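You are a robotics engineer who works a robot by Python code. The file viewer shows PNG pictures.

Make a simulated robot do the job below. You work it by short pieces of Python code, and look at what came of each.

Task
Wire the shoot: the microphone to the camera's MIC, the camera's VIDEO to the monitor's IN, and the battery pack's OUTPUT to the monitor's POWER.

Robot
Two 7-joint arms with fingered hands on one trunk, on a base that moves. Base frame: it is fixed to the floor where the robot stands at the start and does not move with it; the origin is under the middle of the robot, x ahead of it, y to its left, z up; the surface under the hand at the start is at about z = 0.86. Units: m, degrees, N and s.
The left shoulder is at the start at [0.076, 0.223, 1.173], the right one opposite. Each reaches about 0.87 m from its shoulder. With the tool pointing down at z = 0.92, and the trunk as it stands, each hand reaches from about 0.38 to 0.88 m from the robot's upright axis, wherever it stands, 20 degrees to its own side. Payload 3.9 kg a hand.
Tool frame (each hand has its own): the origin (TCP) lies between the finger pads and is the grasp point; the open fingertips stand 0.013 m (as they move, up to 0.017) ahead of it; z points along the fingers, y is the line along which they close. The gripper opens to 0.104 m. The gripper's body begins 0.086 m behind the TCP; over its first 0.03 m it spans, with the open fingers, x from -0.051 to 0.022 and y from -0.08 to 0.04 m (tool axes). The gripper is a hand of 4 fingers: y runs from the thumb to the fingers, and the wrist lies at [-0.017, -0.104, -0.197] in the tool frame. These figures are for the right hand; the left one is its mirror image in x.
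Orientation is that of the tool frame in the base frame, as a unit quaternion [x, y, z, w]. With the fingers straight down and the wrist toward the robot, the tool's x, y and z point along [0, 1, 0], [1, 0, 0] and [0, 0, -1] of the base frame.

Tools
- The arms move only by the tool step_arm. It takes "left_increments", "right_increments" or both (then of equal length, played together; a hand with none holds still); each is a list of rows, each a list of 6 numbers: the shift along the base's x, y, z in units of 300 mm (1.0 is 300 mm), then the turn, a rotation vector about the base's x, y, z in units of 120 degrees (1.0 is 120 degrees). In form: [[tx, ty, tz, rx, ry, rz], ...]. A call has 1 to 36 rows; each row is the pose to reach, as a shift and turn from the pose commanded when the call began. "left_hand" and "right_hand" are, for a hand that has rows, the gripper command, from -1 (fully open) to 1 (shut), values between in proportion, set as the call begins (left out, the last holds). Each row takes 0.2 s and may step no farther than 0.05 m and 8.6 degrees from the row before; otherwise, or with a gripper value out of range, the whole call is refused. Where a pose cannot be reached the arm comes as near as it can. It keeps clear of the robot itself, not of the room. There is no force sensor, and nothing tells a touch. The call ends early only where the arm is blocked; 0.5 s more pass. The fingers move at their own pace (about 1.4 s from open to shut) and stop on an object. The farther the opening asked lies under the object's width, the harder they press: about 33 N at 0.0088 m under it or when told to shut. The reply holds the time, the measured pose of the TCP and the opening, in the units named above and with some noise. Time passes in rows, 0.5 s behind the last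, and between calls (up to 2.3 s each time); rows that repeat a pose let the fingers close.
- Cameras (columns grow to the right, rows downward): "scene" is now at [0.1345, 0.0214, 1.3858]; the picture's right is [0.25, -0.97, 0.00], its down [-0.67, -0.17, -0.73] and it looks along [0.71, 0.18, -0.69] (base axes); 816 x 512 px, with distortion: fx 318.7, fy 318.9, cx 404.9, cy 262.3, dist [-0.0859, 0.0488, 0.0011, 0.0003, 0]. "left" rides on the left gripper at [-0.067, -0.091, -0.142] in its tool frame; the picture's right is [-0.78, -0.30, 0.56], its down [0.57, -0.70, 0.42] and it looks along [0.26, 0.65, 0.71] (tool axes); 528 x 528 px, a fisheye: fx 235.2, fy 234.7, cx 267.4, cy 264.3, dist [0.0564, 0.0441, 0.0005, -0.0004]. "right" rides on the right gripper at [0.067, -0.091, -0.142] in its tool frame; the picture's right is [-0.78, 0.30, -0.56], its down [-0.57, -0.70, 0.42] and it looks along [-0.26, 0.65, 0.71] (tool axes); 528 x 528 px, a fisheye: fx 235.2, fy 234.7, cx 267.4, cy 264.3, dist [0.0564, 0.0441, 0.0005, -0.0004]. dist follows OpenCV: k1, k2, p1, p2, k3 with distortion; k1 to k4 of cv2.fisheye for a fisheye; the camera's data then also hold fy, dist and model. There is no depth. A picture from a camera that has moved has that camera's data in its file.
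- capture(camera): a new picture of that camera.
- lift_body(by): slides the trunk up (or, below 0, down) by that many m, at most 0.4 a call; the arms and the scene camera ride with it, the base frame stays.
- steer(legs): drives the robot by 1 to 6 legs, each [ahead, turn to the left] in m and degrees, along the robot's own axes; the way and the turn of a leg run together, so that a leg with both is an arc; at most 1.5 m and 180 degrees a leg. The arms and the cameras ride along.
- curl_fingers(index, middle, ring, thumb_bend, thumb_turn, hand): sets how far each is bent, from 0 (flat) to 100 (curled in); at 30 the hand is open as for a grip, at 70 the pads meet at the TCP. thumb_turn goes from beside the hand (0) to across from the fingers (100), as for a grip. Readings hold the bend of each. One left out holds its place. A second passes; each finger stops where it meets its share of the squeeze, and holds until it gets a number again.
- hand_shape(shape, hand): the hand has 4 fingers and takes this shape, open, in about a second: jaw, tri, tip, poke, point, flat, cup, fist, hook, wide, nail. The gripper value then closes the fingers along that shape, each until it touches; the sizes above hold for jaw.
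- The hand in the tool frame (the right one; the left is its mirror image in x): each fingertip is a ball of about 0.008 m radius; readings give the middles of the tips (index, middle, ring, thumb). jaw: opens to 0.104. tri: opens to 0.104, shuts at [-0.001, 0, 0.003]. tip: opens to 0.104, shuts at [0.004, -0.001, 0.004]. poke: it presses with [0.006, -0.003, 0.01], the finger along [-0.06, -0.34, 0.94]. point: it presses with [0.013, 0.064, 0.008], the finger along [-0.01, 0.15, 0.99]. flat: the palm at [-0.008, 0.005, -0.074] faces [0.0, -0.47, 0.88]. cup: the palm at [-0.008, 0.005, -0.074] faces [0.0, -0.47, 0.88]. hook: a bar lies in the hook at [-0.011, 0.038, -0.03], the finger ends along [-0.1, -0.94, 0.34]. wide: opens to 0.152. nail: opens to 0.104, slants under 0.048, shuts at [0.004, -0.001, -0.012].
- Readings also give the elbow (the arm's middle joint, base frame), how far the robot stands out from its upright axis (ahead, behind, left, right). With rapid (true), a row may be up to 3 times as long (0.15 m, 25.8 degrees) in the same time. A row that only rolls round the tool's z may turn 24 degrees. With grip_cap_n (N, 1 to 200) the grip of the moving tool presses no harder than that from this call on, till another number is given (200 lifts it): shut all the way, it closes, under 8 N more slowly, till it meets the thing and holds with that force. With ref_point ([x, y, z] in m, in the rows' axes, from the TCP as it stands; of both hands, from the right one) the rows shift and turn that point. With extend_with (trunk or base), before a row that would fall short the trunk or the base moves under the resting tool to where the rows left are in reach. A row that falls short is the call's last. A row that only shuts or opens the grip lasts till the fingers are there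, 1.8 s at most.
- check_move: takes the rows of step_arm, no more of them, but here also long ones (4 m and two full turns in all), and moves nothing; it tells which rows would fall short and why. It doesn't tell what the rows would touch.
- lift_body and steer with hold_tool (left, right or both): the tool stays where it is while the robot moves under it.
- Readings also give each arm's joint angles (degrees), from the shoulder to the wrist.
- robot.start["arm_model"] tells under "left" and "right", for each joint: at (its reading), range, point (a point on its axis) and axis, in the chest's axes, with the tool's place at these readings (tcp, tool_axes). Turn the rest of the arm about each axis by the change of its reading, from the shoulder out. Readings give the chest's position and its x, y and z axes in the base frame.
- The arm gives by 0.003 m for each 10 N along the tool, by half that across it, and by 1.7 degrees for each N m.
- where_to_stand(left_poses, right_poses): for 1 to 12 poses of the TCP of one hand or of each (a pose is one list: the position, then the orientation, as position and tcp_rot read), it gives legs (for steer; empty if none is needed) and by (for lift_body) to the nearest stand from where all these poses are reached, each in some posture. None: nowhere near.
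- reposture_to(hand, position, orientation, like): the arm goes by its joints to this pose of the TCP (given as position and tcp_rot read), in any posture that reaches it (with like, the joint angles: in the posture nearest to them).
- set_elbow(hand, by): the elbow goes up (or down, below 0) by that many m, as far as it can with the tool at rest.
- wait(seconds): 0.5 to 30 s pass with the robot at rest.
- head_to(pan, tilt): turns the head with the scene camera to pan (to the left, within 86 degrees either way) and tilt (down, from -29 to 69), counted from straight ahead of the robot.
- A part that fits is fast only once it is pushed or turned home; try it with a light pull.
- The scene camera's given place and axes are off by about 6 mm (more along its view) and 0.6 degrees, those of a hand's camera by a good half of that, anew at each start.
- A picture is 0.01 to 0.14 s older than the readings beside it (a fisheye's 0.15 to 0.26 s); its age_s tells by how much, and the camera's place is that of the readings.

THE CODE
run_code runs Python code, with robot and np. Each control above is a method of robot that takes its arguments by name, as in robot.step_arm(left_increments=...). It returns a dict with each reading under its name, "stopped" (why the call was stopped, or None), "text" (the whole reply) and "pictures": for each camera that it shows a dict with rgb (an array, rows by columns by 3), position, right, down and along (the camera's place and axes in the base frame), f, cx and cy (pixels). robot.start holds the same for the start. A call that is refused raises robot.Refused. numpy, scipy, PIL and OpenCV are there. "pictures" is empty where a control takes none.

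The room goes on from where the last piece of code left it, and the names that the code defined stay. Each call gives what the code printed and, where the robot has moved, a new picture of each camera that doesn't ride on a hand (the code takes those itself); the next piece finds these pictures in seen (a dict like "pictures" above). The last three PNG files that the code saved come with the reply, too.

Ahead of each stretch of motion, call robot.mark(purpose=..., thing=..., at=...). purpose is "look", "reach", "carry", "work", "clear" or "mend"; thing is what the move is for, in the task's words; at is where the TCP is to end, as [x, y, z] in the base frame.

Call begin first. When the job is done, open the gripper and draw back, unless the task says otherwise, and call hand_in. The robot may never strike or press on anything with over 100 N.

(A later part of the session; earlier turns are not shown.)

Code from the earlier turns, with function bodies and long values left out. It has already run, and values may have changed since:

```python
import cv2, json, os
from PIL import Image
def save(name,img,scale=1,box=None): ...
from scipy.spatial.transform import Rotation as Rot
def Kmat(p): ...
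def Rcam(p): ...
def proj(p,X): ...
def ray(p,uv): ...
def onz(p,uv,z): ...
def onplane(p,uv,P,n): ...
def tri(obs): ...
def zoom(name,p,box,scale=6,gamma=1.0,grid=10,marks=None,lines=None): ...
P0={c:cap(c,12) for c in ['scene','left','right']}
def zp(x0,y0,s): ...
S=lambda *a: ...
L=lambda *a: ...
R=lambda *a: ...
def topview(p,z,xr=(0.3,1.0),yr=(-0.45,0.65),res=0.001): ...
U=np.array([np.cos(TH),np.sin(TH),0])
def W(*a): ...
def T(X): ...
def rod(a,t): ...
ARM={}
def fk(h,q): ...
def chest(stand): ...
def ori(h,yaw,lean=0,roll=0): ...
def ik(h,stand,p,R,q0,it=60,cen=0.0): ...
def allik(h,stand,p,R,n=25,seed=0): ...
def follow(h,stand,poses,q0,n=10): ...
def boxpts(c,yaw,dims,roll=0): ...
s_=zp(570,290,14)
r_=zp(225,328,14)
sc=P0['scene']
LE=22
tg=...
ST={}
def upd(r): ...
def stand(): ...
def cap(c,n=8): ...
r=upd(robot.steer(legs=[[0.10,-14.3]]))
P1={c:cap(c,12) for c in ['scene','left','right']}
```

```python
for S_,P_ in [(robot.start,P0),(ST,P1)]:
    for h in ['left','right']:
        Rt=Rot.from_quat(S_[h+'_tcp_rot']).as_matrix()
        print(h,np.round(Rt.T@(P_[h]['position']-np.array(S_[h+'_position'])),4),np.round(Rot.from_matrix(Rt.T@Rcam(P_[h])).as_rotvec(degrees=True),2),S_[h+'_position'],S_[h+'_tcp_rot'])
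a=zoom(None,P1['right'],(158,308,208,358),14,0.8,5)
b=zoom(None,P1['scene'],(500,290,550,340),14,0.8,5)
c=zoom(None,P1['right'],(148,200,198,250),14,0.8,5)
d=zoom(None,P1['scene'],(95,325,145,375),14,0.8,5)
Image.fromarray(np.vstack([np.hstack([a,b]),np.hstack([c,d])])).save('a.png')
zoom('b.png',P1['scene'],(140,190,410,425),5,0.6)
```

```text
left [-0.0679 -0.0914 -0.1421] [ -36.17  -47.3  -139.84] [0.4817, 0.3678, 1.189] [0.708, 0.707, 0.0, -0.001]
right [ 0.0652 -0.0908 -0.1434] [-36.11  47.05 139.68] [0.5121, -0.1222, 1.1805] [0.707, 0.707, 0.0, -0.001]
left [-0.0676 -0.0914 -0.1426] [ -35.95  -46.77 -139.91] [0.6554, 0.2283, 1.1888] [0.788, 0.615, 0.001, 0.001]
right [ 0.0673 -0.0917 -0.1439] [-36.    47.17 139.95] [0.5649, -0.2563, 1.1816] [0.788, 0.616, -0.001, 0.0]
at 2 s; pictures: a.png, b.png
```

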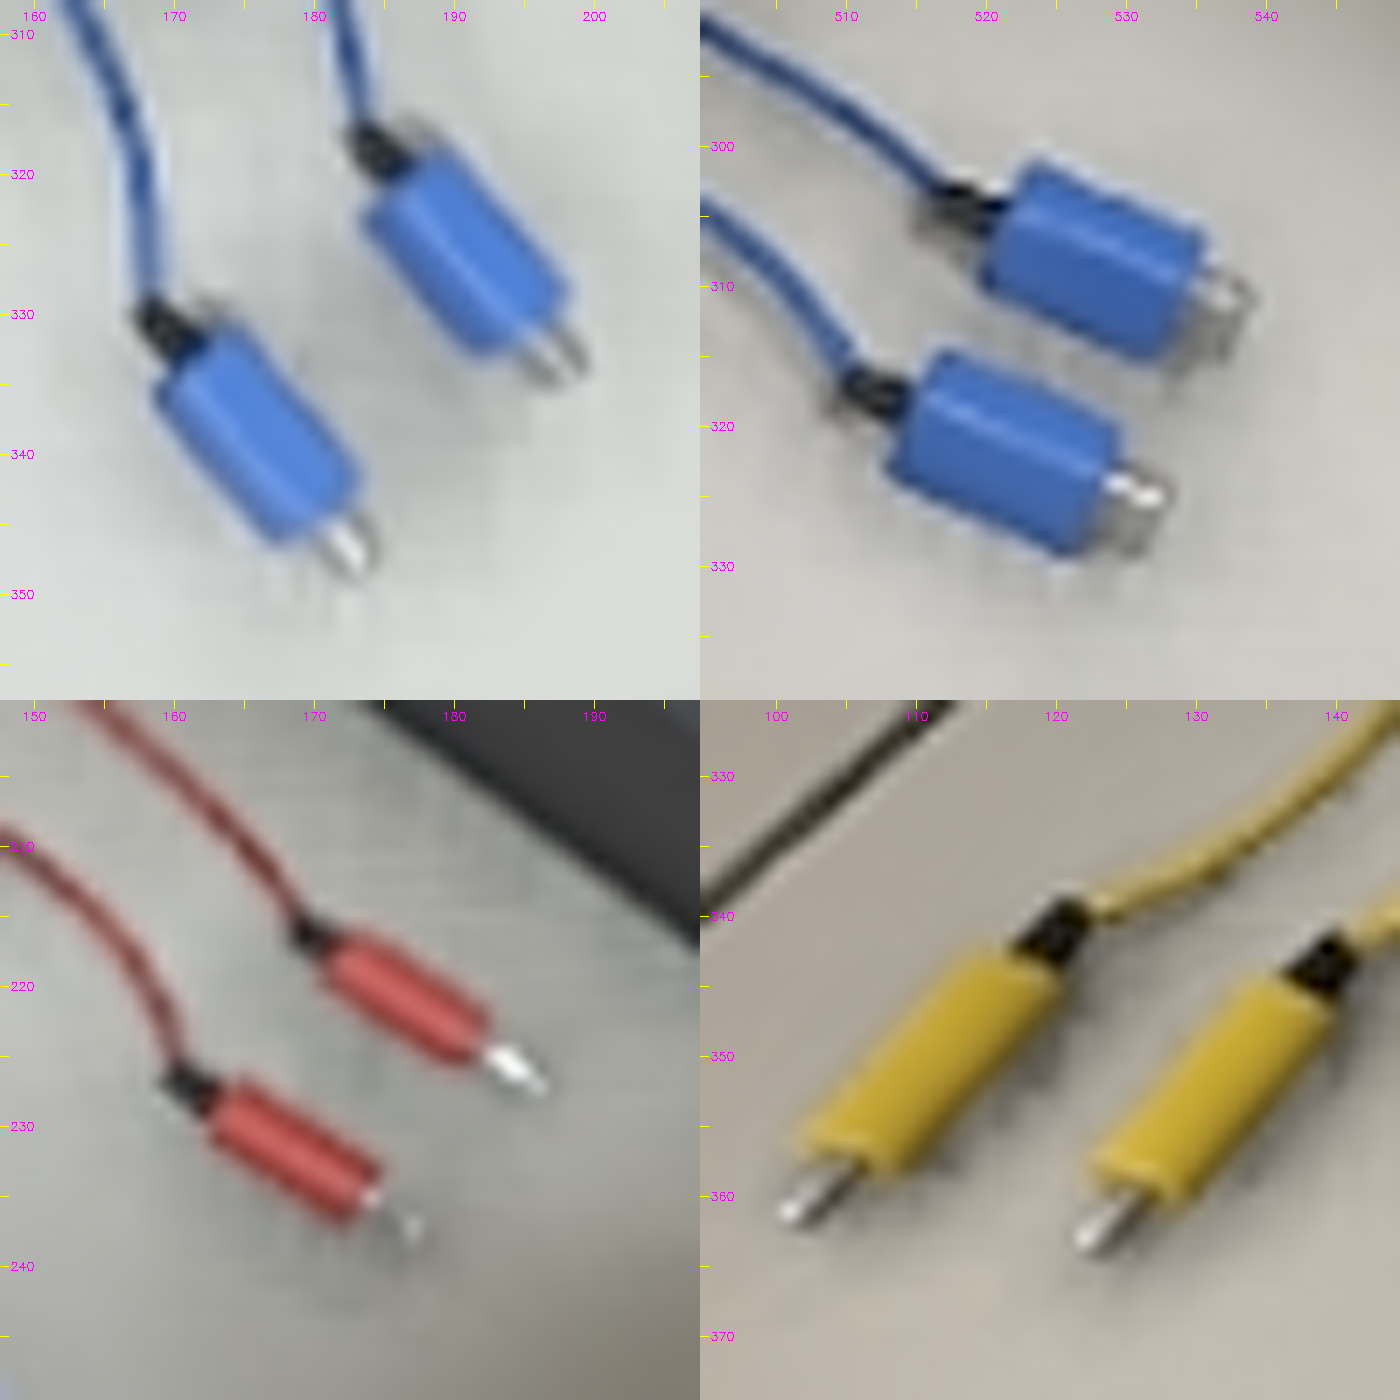

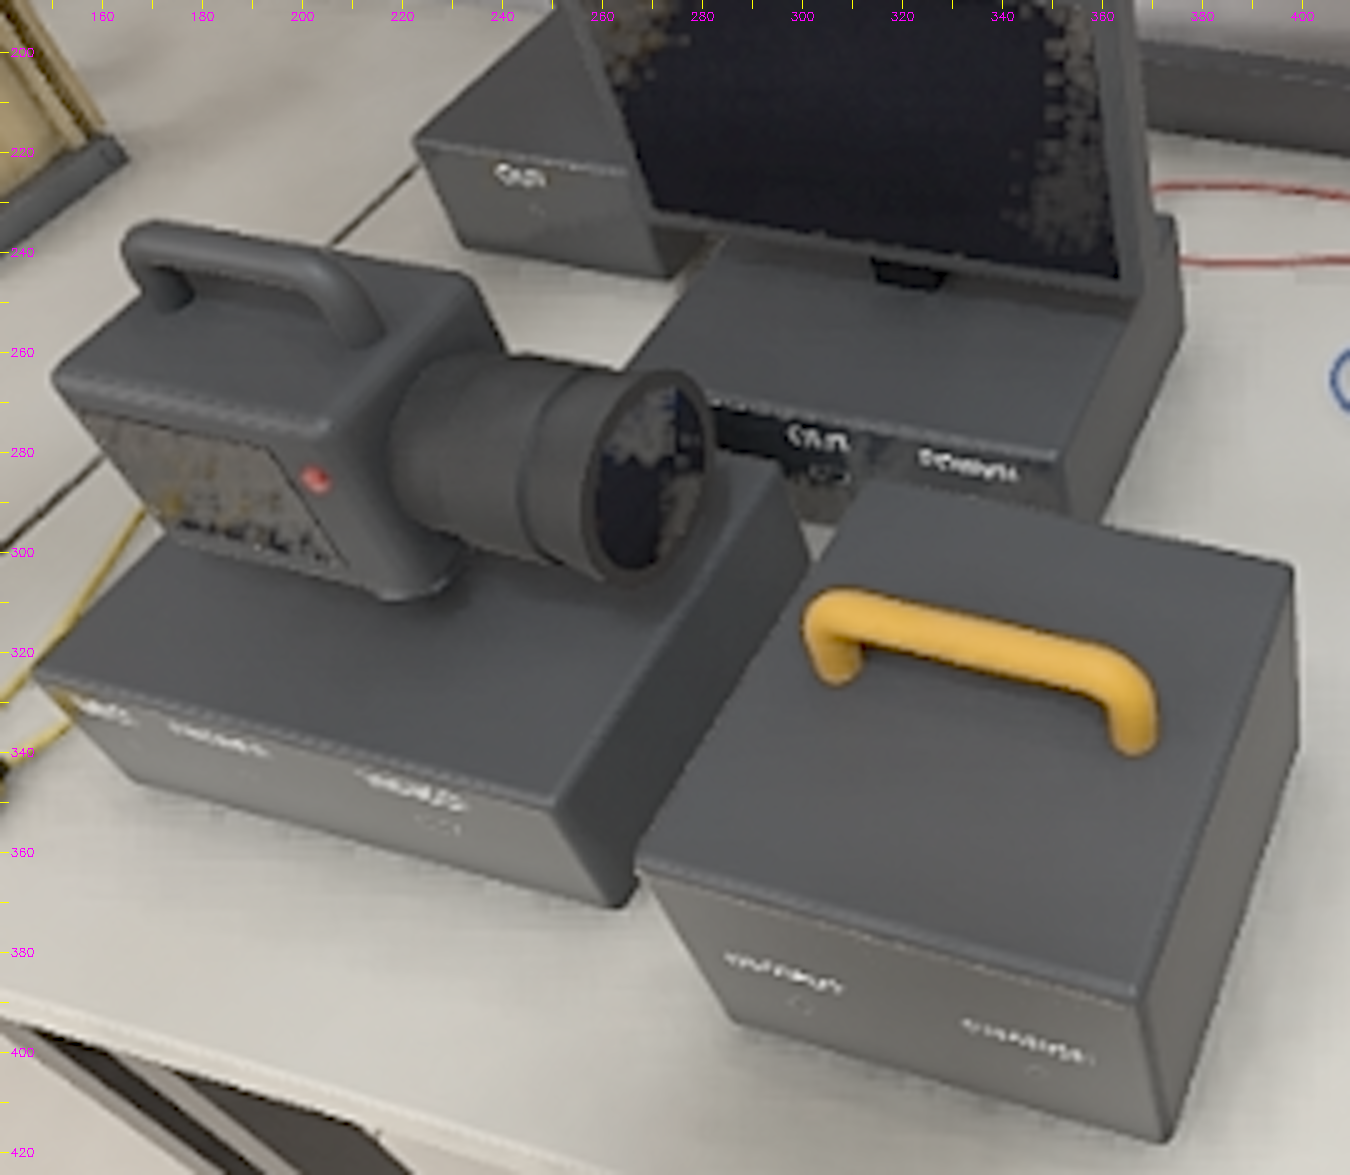

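```python
for h in ['left','right']:
    print(h,[np.round(Rcam(P['scene']).T@(P[h]['position']-P['scene']['position']),4) for P in (P0,P1)],[np.round(Rot.from_matrix(Rcam(P['scene']).T@Rcam(P[h])).as_rotvec(degrees=True),2) for P in (P0,P1)])
def rect(p,c,ex,ey,w,h,res,gamma=0.8,norm=False):
    xs=np.arange(-w/2,w/2,res);ys=np.arange(h/2,-h/2,-res);X,Y=np.meshgrid(xs,ys)
    Pw=np.array(c)+X.ravel()[:,None]*ex+Y.ravel()[:,None]*ey
    uv=proj(p,Pw).reshape(X.shape+(2,)).astype(np.float32)
    img=cv2.remap(p['rgbf'],uv[...,0],uv[...,1],cv2.INTER_CUBIC)
    if norm:
        lo,hi=np.percentile(img,norm if type(norm)==tuple else (1,99));img=(img-lo)/(hi-lo)*255
    img=(255*np.clip(img/255,0,1)**gamma).astype(np.uint8).copy()
    for x in np.arange(-np.floor(w/2/.005)*.005,w/2,.005):
        a=int(round((x+w/2)/res));cv2.line(img,(a,0),(a,14 if abs(x)<1e-6 else 6),(255,0,255),1)
    for y in np.arange(-np.floor(h/2/.005)*.005,h/2,.005):
        a=int(round((h/2-y)/res));cv2.line(img,(0,a),(14 if abs(y)<1e-6 else 6,a),(255,0,255),1)
    return img
def plugview(p,uvc,uvt,z=0.875):
    c=onz(p,uvc,z)[0];t=onz(p,uvt,z)[0];ex=(t-c)/np.linalg.norm(t-c);vw=c-p['position'];ey=np.cross(ex,vw);ey/=np.linalg.norm(ey)
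    return rect(p,c,ex,ey,.08,.03,.00012)
ims=[plugview(P1['scene'],(111.3,350.2),(100.7,361.2)),plugview(P1['scene'],(131.3,352.2),(122.3,363.1)),
plugview(P0['scene'],(236.3,270.7),(229.3,277)),plugview(P0['scene'],(249.7,275),(243,282)),
plugview(P1['right'],(176.3,221),(186,227)),plugview(P1['right'],(168.5,231.7),(177.3,237.3)),
plugview(P0['scene'],(542,232.3),(551.5,235)),plugview(P0['scene'],(540.5,241),(549.5,243.2)),
plugview(P0['left'],(440.8,119.8),(447.5,116.2)),plugview(P0['left'],(450,125.5),(457,121.8))]
Image.fromarray(np.vstack([np.hstack(ims[i:i+2]) for i in range(0,10,2)])).save('a.png')
```

```text
left [array([-0.2071, -0.1772,  0.2677]), array([-0.2075, -0.1773,  0.2681])] [array([-4.52, -4.38, 47.03]), array([-4.75, -4.29, 47.03])]
right [array([ 0.1466, -0.1327,  0.2307]), array([ 0.146 , -0.133 ,  0.2295])] [array([-13.48,  22.32, -26.37]), array([-13.5 ,  22.36, -26.24])]
at 2 s; pictures: a.png
```

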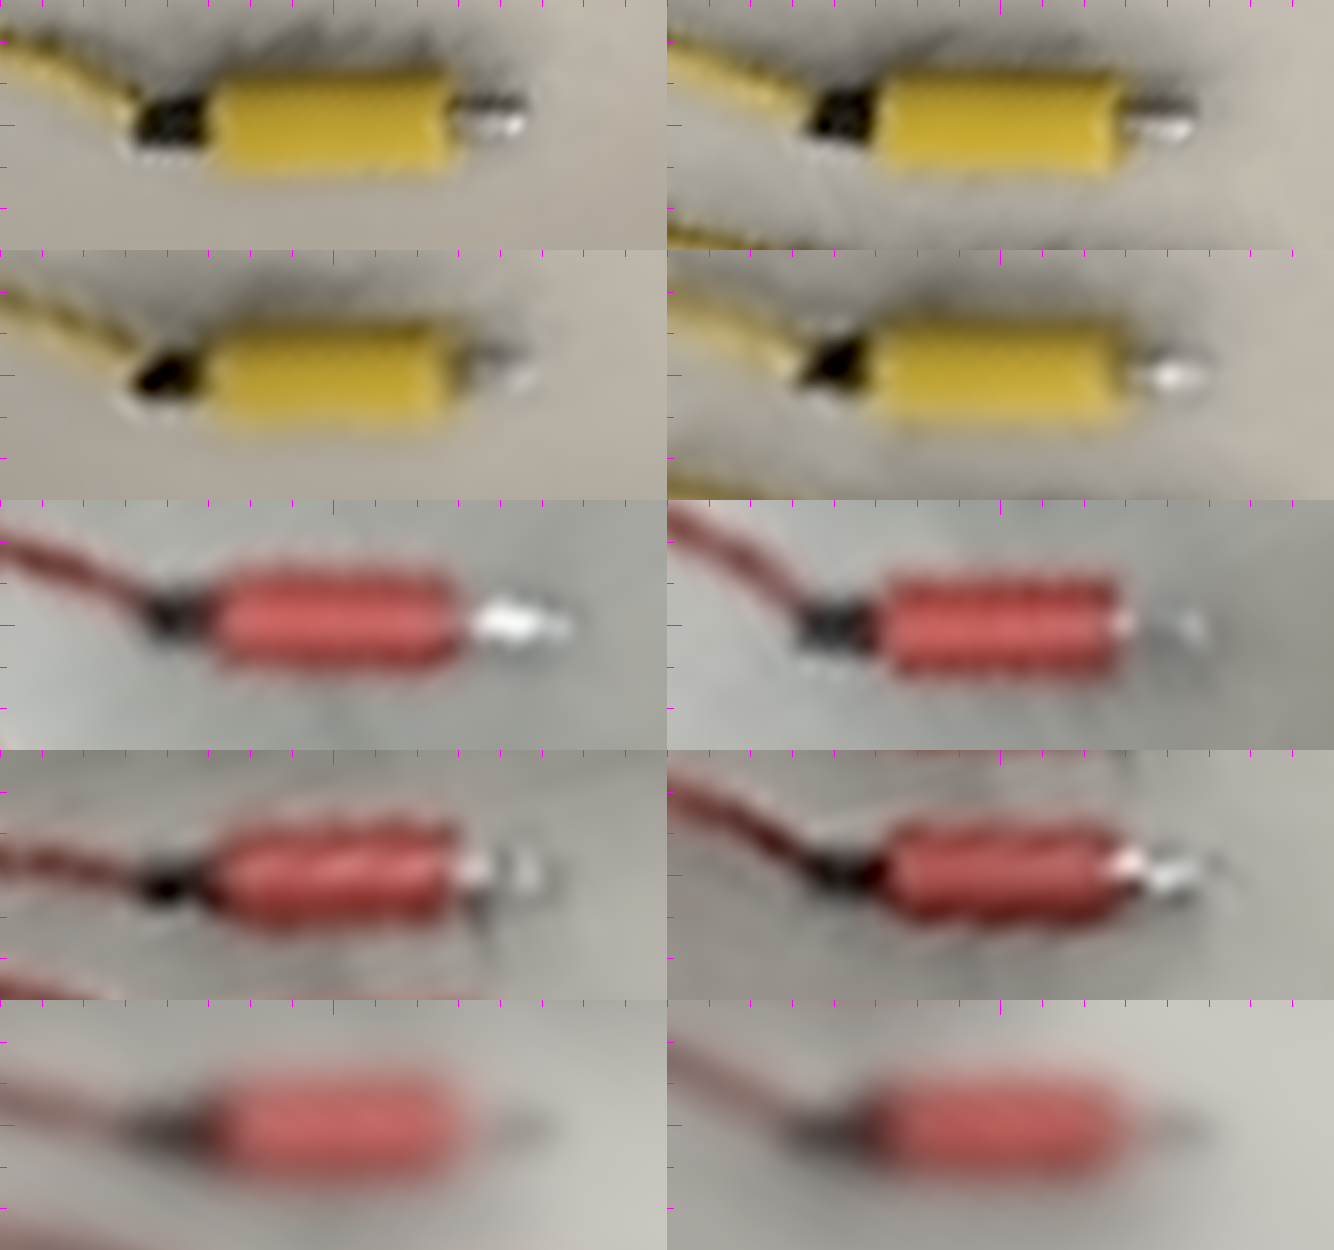

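```python
r=upd(robot.hand_shape(shape='tip',hand='left'))
print(r['text'])
P1b={c:cap(c,6) for c in ['scene','left','right']}
for c in P1b: print(c,np.round(P1b[c]['position']-P1[c]['position'],4),np.round(Rot.from_matrix(Rcam(P1b[c])@Rcam(P1[c]).T).as_rotvec(degrees=True),3))
r=upd(robot.lift_body(by=0.13))
print(r['text'])
P2={c:cap(c,12) for c in ['scene','left','right']}
for c in P2: print(c,np.round(P2[c]['position']-P1[c]['position'],4),np.round(Rot.from_matrix(Rcam(P2[c])@Rcam(P1[c]).T).as_rotvec(degrees=True),3))
zoom('a.png',P2['left'],(100,120,450,470),4,0.6)
zoom('b.png',P2['scene'],(90,10,300,200),6,0.6)
```

```text
time_s: 2.8
left_position: [0.6562, 0.2259, 1.1879]
left_tcp_rot: [0.788, 0.615, 0.001, 0.001]
left_opening: 0.0985
left_shape: tip
left_bend: [32.0, 92.0, 93.0, 30.0, 98.0]
left_fingertips: [[-0.0127, 0.0574, 0.0022], [0.0116, -0.0026, -0.0451], [0.0296, -0.0069, -0.0511], [0.0001, -0.06, 0.0005]]
left_joint angles: [16.8, 83.3, 22.3, 124.0, 83.5, -95.8, 35.5]
left_elbow: [0.3508, 0.45, 1.1642]
right_position: [0.5649, -0.2571, 1.1815]
right_tcp_rot: [0.789, 0.615, -0.001, 0.0]
right_opening: 0.1034
right_shape: jaw
right_bend: [30.0, 30.0, 30.0, 30.0, 98.0]
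right_fingertips: [[0.0125, 0.059, 0.0022], [-0.0114, 0.0599, 0.0041], [-0.0354, 0.0605, -0.0003], [0.0, -0.0598, 0.0004]]
right_joint angles: [74.5, 64.7, -31.6, 108.0, -108.2, 102.0, -129.3]
right_elbow: [0.2843, -0.4927, 1.2162]
trunk travel left (down, up): [-0.625, 0.315]
robot x, y, heading: [0.0975, -0.0107, -14.3]
stands out: [0.59, 0.242, 0.58, 0.499]
chest position: [0.0998, -0.0125, 1.1722]
chest axes: [[0.9699, -0.2436, -0.0003], [0.2436, 0.9699, 0.0001], [0.0003, -0.0001, 1.0]]
head pan, tilt: [14.2, 43.3]
scene [ 0.001  -0.0009 -0.0001] [ 0.036  0.049 -0.045]
left [ 0.0017 -0.0013 -0.0001] [ 0.051 -0.048 -0.071]
right [ 0.0015 -0.0007 -0.0013] [ 0.107  0.108 -0.014]
STOPPED the arm was blocked; the commanded pose is now the measured one
time_s: 3.8
left_position: [0.6552, 0.2264, 1.2055]
left_tcp_rot: [0.79, 0.613, -0.005, -0.004]
left_opening: 0.0979
left_shape: tip
left_bend: [32.0, 93.0, 95.0, 30.0, 98.0]
left_fingertips: [[-0.0127, 0.0574, 0.0022], [0.0116, -0.0026, -0.0451], [0.03, -0.0075, -0.0546], [0.0001, -0.06, 0.0005]]
left_joint angles: [16.7, 83.3, 22.0, 124.1, 83.9, -95.9, 35.6]
left_elbow: [0.3532, 0.4459, 1.1809]
right_position: [0.567, -0.2559, 1.2043]
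right_tcp_rot: [0.789, 0.615, -0.001, 0.0]
right_opening: 0.1036
right_shape: jaw
right_bend: [30.0, 30.0, 30.0, 30.0, 98.0]
right_fingertips: [[0.0125, 0.059, 0.0022], [-0.0114, 0.0599, 0.0041], [-0.0354, 0.0605, -0.0003], [0.0, -0.0598, 0.0004]]
right_joint angles: [75.0, 64.9, -31.7, 107.8, -107.9, 102.1, -129.3]
right_elbow: [0.281, -0.4932, 1.2367]
trunk travel left (down, up): [-0.645, 0.295]
robot x, y, heading: [0.0976, -0.0107, -14.3]
stands out: [0.589, 0.242, 0.58, 0.499]
chest position: [0.0998, -0.0114, 1.1918]
chest axes: [[0.9699, -0.2433, -0.0002], [0.2433, 0.9699, -0.0003], [0.0003, 0.0003, 1.0]]
head pan, tilt: [14.2, 43.3]
stopped: the arm was blocked; the commanded pose is now the measured one
scene [ 0.0011 -0.0003  0.0197] [ 0.012  0.049 -0.028]
left [ 0.0029 -0.0026  0.0167] [ 0.089  0.608 -0.275]
right [ 0.0014 -0.0001  0.0214] [ 0.057  0.035 -0.016]
at 4 s; pictures: scene, a.png, b.png
```

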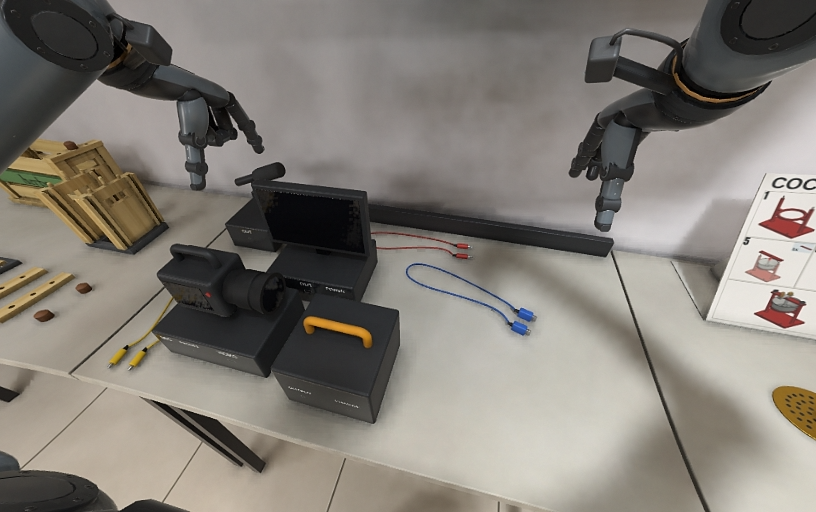

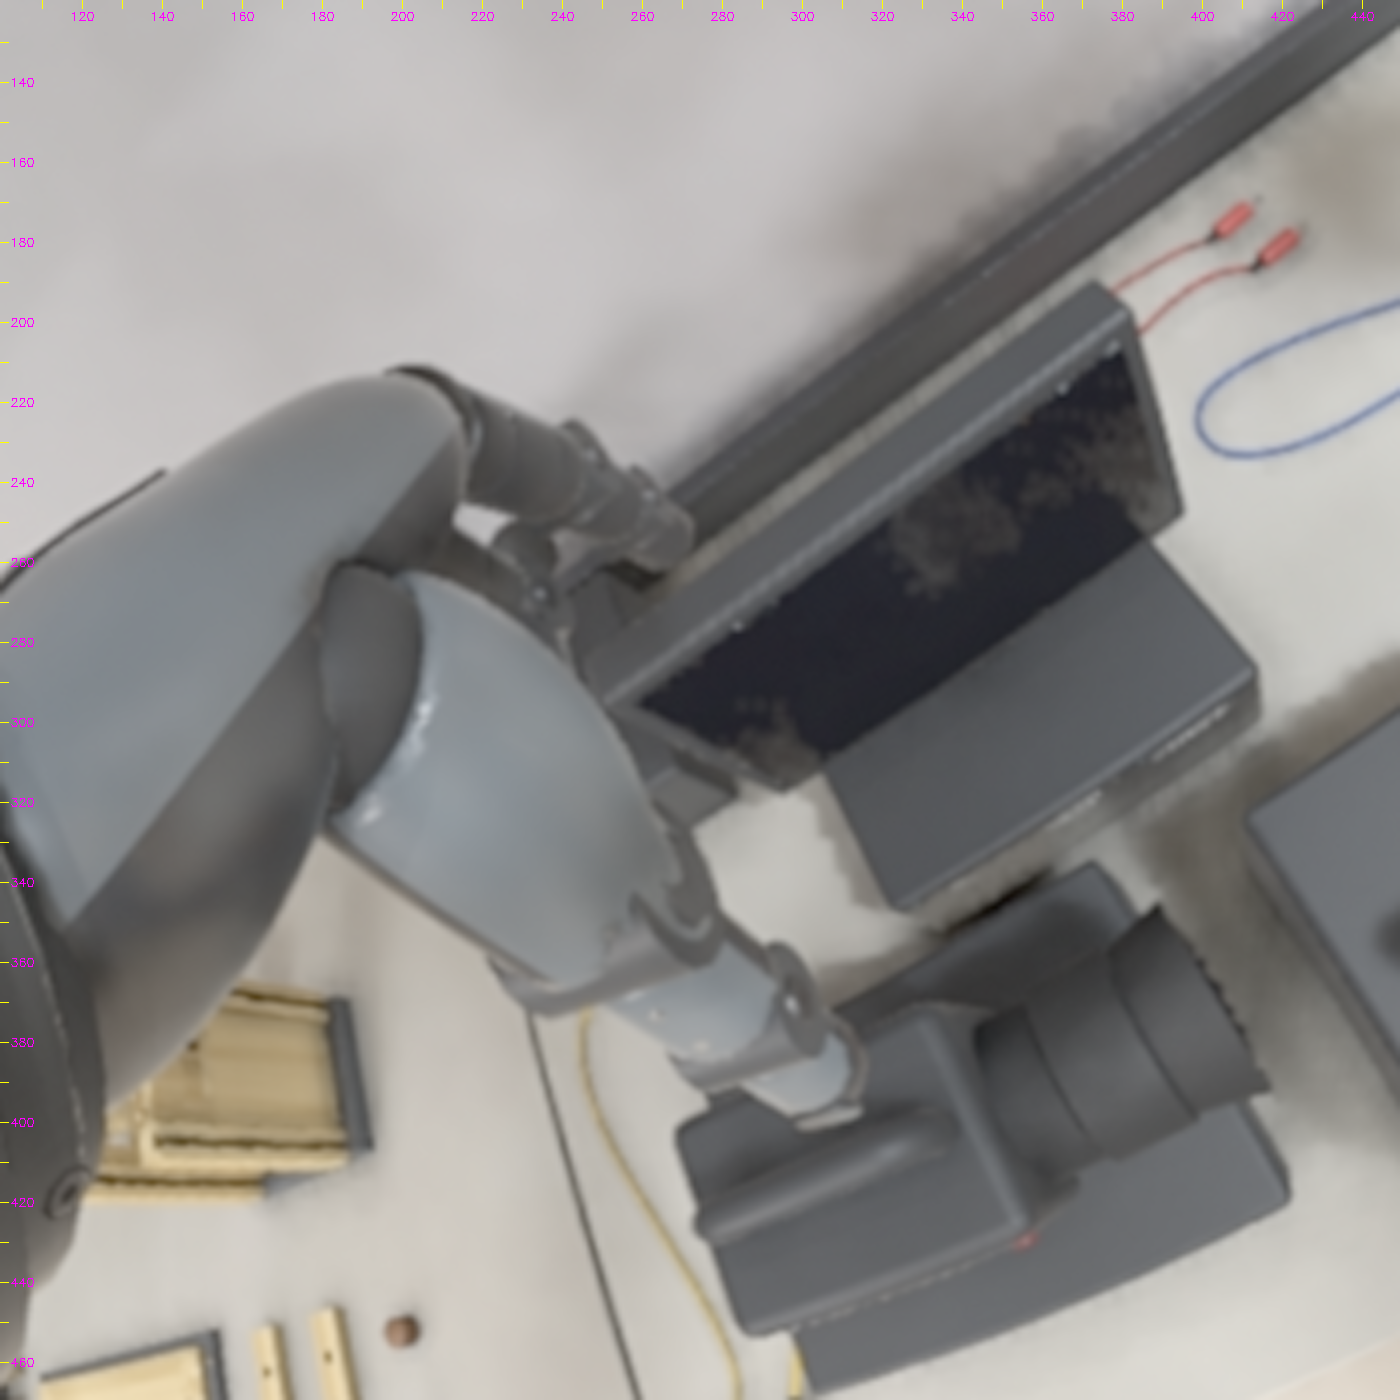

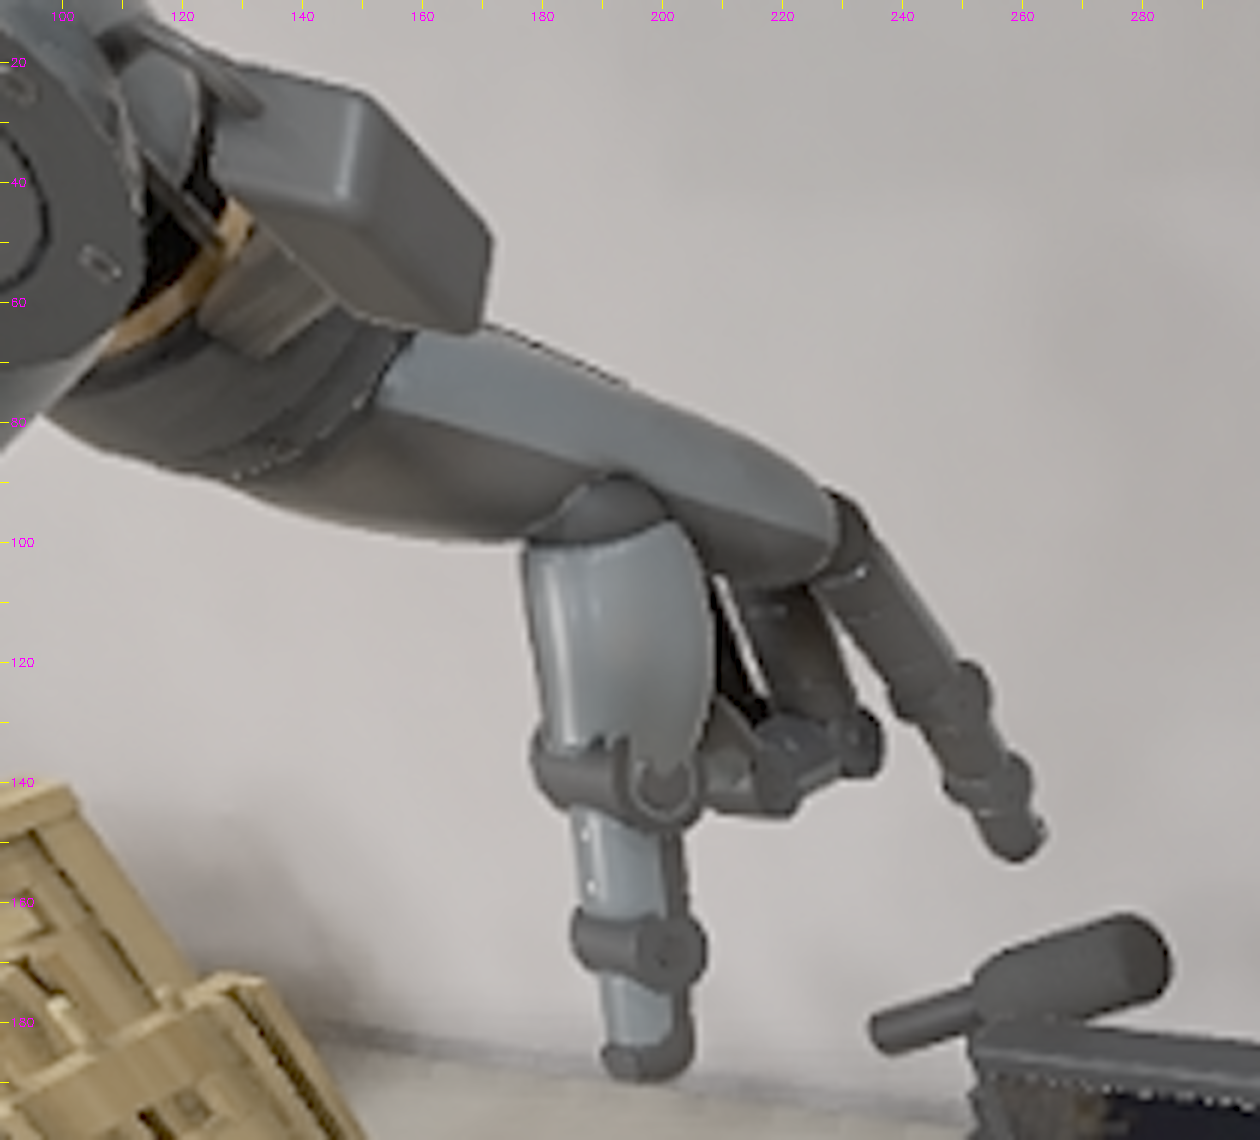

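```python
robot.mark(purpose='look',thing='room above the table',at=ST['left_position'])
r=upd(robot.head_to(pan=14.2,tilt=8))
PH=cap('scene',8)
zoom('a.png',PH,(0,0,816,512),2,0.8,20)
zoom('b.png',P2['left'],(0,0,528,528),2,0.8,20)
zoom('c.png',P2['right'],(0,0,528,528),2,0.8,20)
print(r['text'])
```

```text
time_s: 5.2
left_position: [0.655, 0.226, 1.2054]
left_tcp_rot: [0.79, 0.613, -0.005, -0.004]
left_opening: 0.0979
left_shape: tip
left_bend: [32.0, 93.0, 95.0, 30.0, 98.0]
left_fingertips: [[-0.0127, 0.0574, 0.0022], [0.0116, -0.0026, -0.0451], [0.03, -0.0075, -0.0546], [0.0001, -0.06, 0.0005]]
left_joint angles: [16.8, 83.4, 21.9, 124.1, 83.9, -95.9, 35.6]
left_elbow: [0.3532, 0.4459, 1.1809]
right_position: [0.5671, -0.2559, 1.2042]
right_tcp_rot: [0.789, 0.615, -0.001, 0.0]
right_opening: 0.1036
right_shape: jaw
right_bend: [30.0, 30.0, 30.0, 30.0, 98.0]
right_fingertips: [[0.0125, 0.059, 0.0022], [-0.0114, 0.0599, 0.0041], [-0.0354, 0.0605, -0.0003], [0.0, -0.0598, 0.0004]]
right_joint angles: [75.0, 64.8, -31.8, 107.7, -107.9, 102.1, -129.3]
right_elbow: [0.2814, -0.493, 1.2387]
trunk travel left (down, up): [-0.645, 0.295]
robot x, y, heading: [0.0975, -0.0107, -14.3]
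stands out: [0.589, 0.242, 0.58, 0.499]
chest position: [0.0996, -0.0116, 1.1916]
chest axes: [[0.9699, -0.2435, -0.0002], [0.2435, 0.9699, -0.0001], [0.0002, 0.0, 1.0]]
head pan, tilt: [14.2, 7.9]
at 5 s; pictures: scene, a.png, b.png, c.png
```

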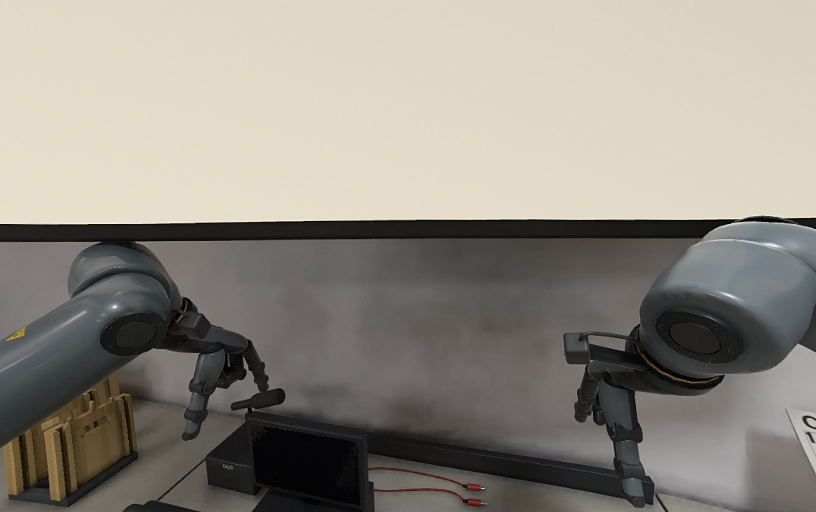

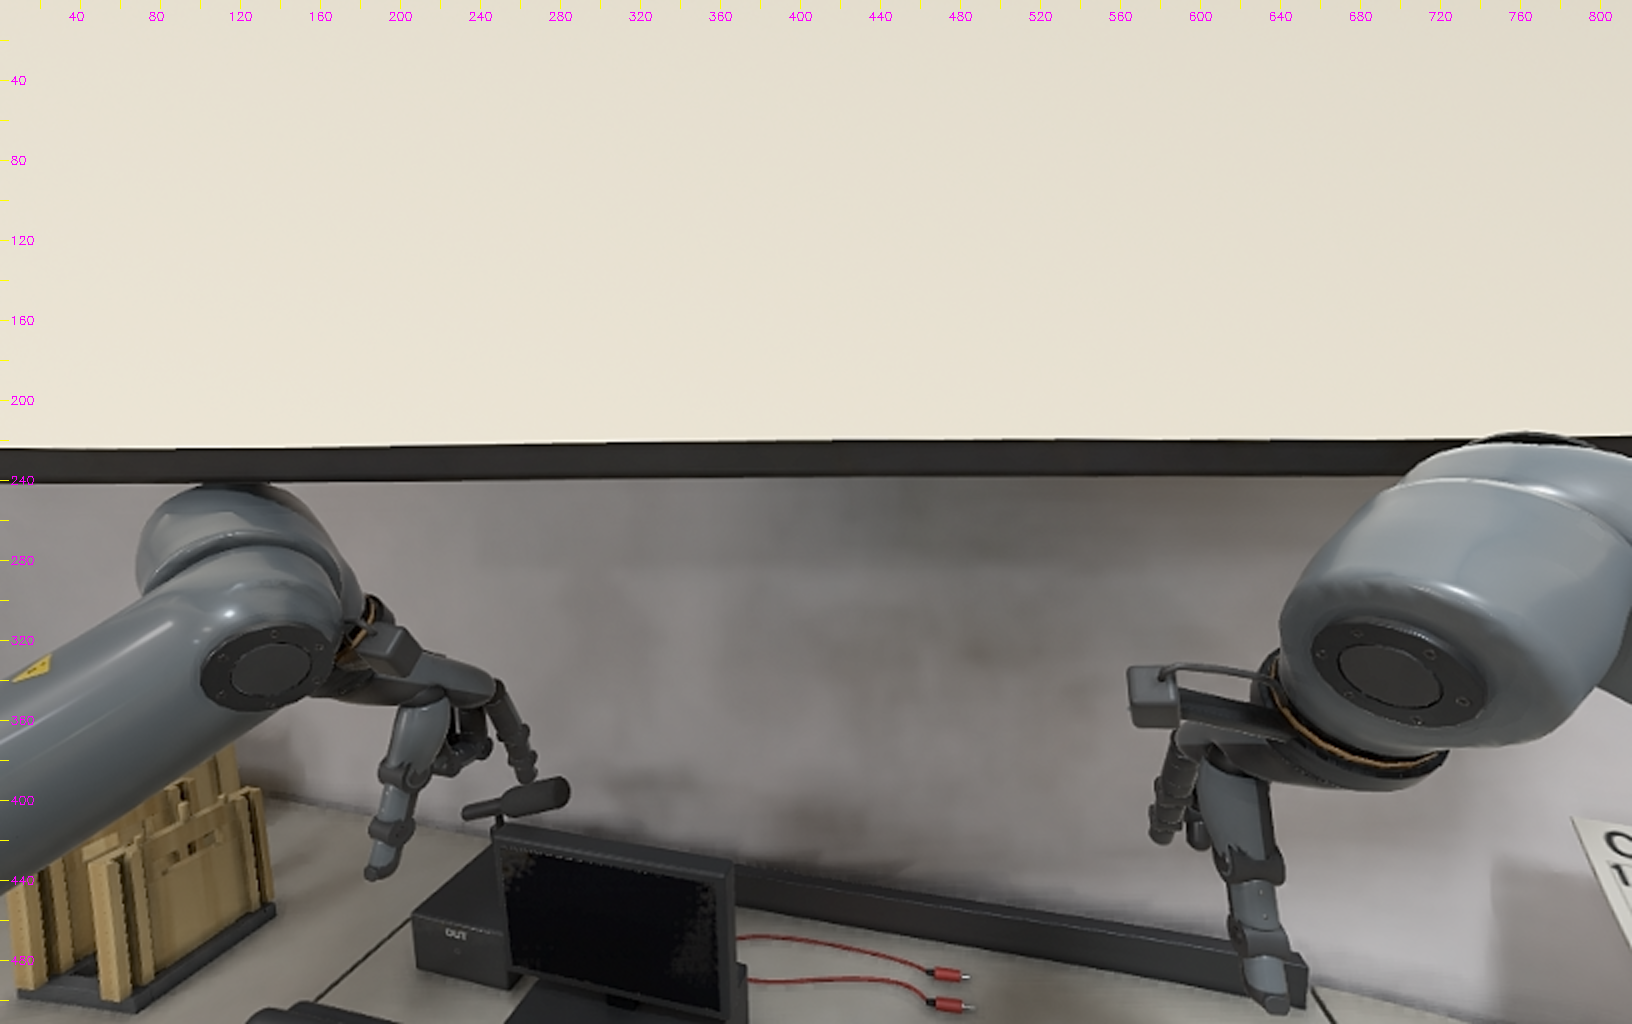

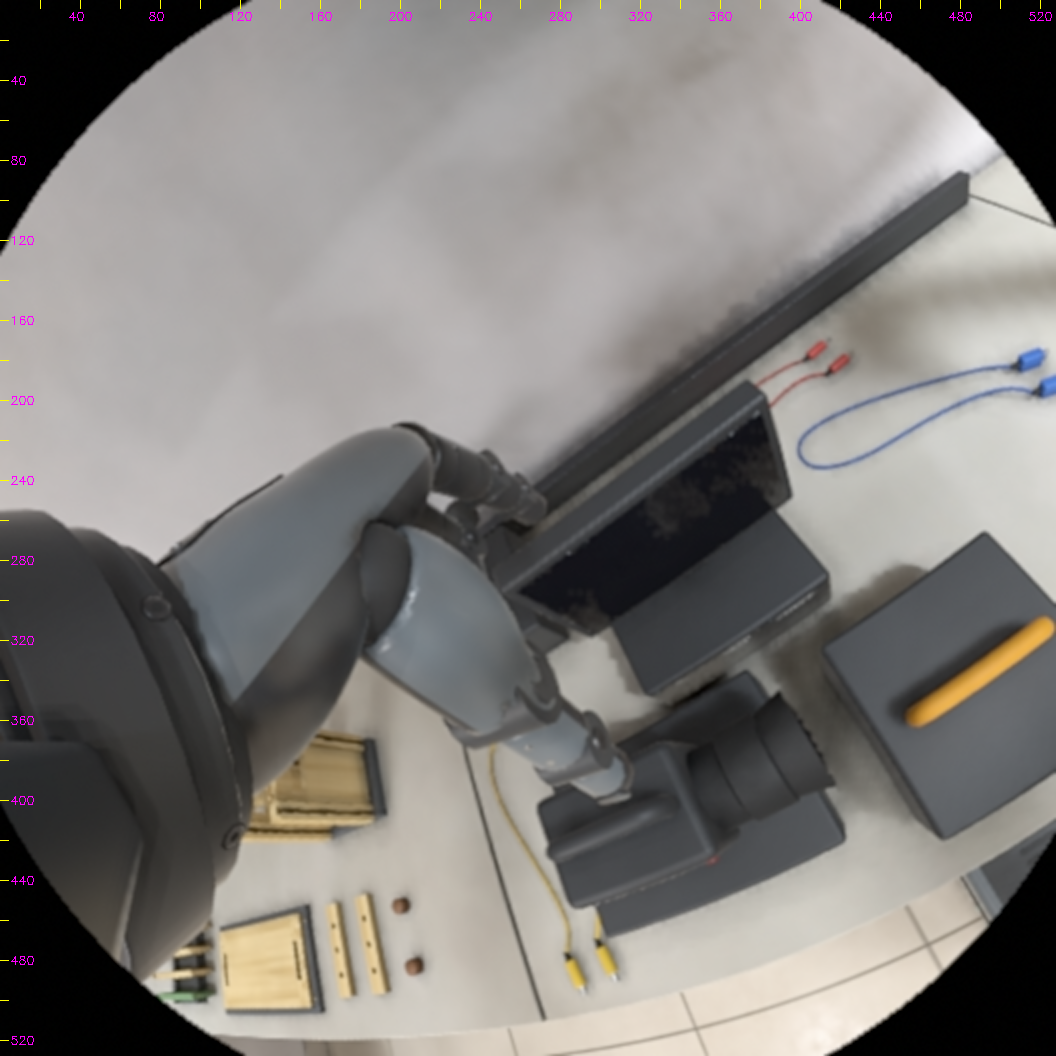

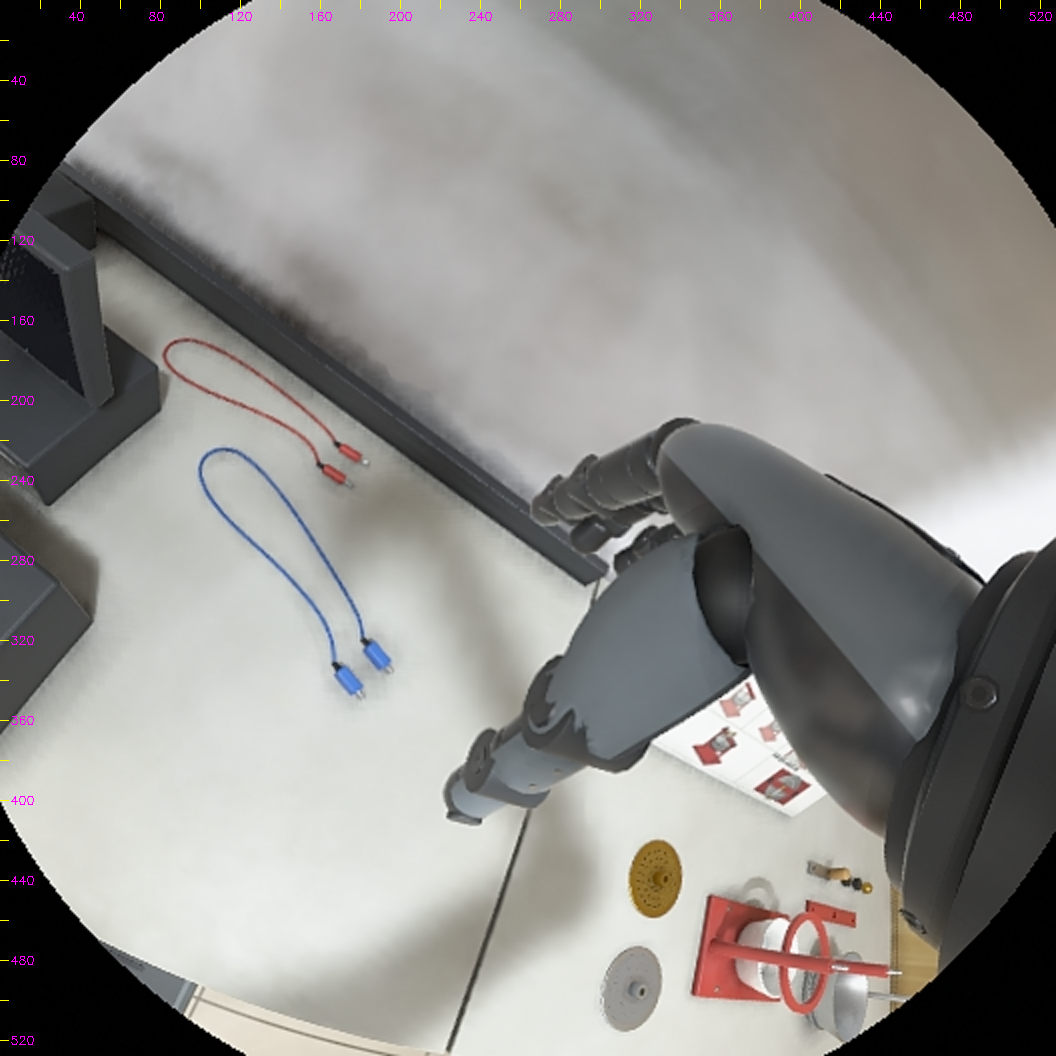

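```python
print({k:v for k,v in PH.items() if k not in('rgb','rgbf')})
g=PH['rgbf'].mean(2)
for col in [5,40,60,200,300,400,500,600,680,812]:
    c=g[205:255,col-2:col+3].mean(1);d=np.diff(c)
    i=np.argmin(d);w=d[i-1:i+2];t=205+i+.5+(w@[-1,0,1])/w.sum()
    j=i+5+np.argmax(d[i+5:i+26]);w=d[j-1:j+2];b=205+j+.5+(w@[-1,0,1])/w.sum()
    rt,rb=ray(PH,[(col,t),(col,b)])
    print(col,round(t,1),round(b,1),'az',round(np.degrees(np.arctan2(rb[1],rb[0])),1),'slope/x',np.round([rt[2]/rt[0],rb[2]/rb[0]],4),'slope/u',np.round([rt[2]/(rt@U),rb[2]/(rb@U)],4))
for h in ['left','right']:
    c,Rc=chest(stand());t,R_,pts,_=fk(h,ST[h+'_joint angles']);pw=pts@Rc.T+c
    print(h,np.round(pw[3:],3),np.round(T(pw[5]),3),np.round(proj(PH,pw[3:]),0))
zoom('a.png',PH,(40,200,240,380),6,0.5,10)
zoom('b.png',PH,(620,190,816,380),6,0.5,10)
```

```text
{'position': array([ 0.2461, -0.0239,  1.4645]), 'right': array([ 0.0019, -1.    ,  0.    ]), 'down': array([-1.382e-01, -3.000e-04, -9.904e-01]), 'along': array([ 0.9904,  0.0019, -0.1382]), 'f': 318.7, 'cx': 404.9, 'cy': 262.3, 'fy': 318.9, 'dist': array([-0.0859,  0.0488,  0.0011,  0.0003,  0.    ]), 'model': 'radial', 'age_s': 0.041, 'cam': 'scene', 'spread': array([0.00000000e+00, 0.00000000e+00, 2.22044605e-16]), 'keys': ['stopped', 'text', 'taken', 'pictures']}
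5 223.5 241.5 az 51.9 slope/x [-0.0143 -0.0712] slope/u [-0.0218 -0.1089]
40 223.9 241.5 az 49.7 slope/x [-0.0142 -0.0705] slope/u [-0.0209 -0.1041]
60 223.9 241.4 az 48.3 slope/x [-0.0135 -0.0699] slope/u [-0.0194 -0.101 ]
200 222.1 240.4 az 33.6 slope/x [-0.0091 -0.0677] slope/u [-0.0113 -0.0841]
300 220.9 239.1 az 18.5 slope/x [-0.0082 -0.0653] slope/u [-0.0092 -0.0736]
400 219.6 238.3 az 1.0 slope/x [-0.0051 -0.0637] slope/u [-0.0053 -0.066 ]
500 219.0 237.9 az -16.6 slope/x [-0.0024 -0.0616] slope/u [-0.0023 -0.0591]
600 219.2 237.8 az -32.0 slope/x [-0.0001 -0.0595] slope/u [-0.0001 -0.053 ]
680 219.4 238.0 az -41.7 slope/x [ 0.0013 -0.0586] slope/u [ 0.0011 -0.0493]
812 217.3 227.6 az -51.9 slope/x [ 0.0044 -0.0276] slope/u [ 0.0035 -0.0215]
left [[0.352 0.448 1.182]
 [0.42  0.39  1.251]
 [0.56  0.268 1.403]
 [0.592 0.26  1.359]] [0.477 0.398 1.403] [[-9238.  5680.]
 [ -764.   792.]
 [  126.   279.]
 [  161.   311.]]
right [[ 0.284 -0.492  1.239]
 [ 0.362 -0.444  1.304]
 [ 0.461 -0.247  1.401]
 [ 0.493 -0.255  1.357]] [ 0.507 -0.126  1.401] [[3.55778e+05 1.66387e+05]
 [5.86700e+03 2.12400e+03]
 [7.17000e+02 3.10000e+02]
 [6.81000e+02 3.49000e+02]]
at 5 s; pictures: a.png, b.png
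```

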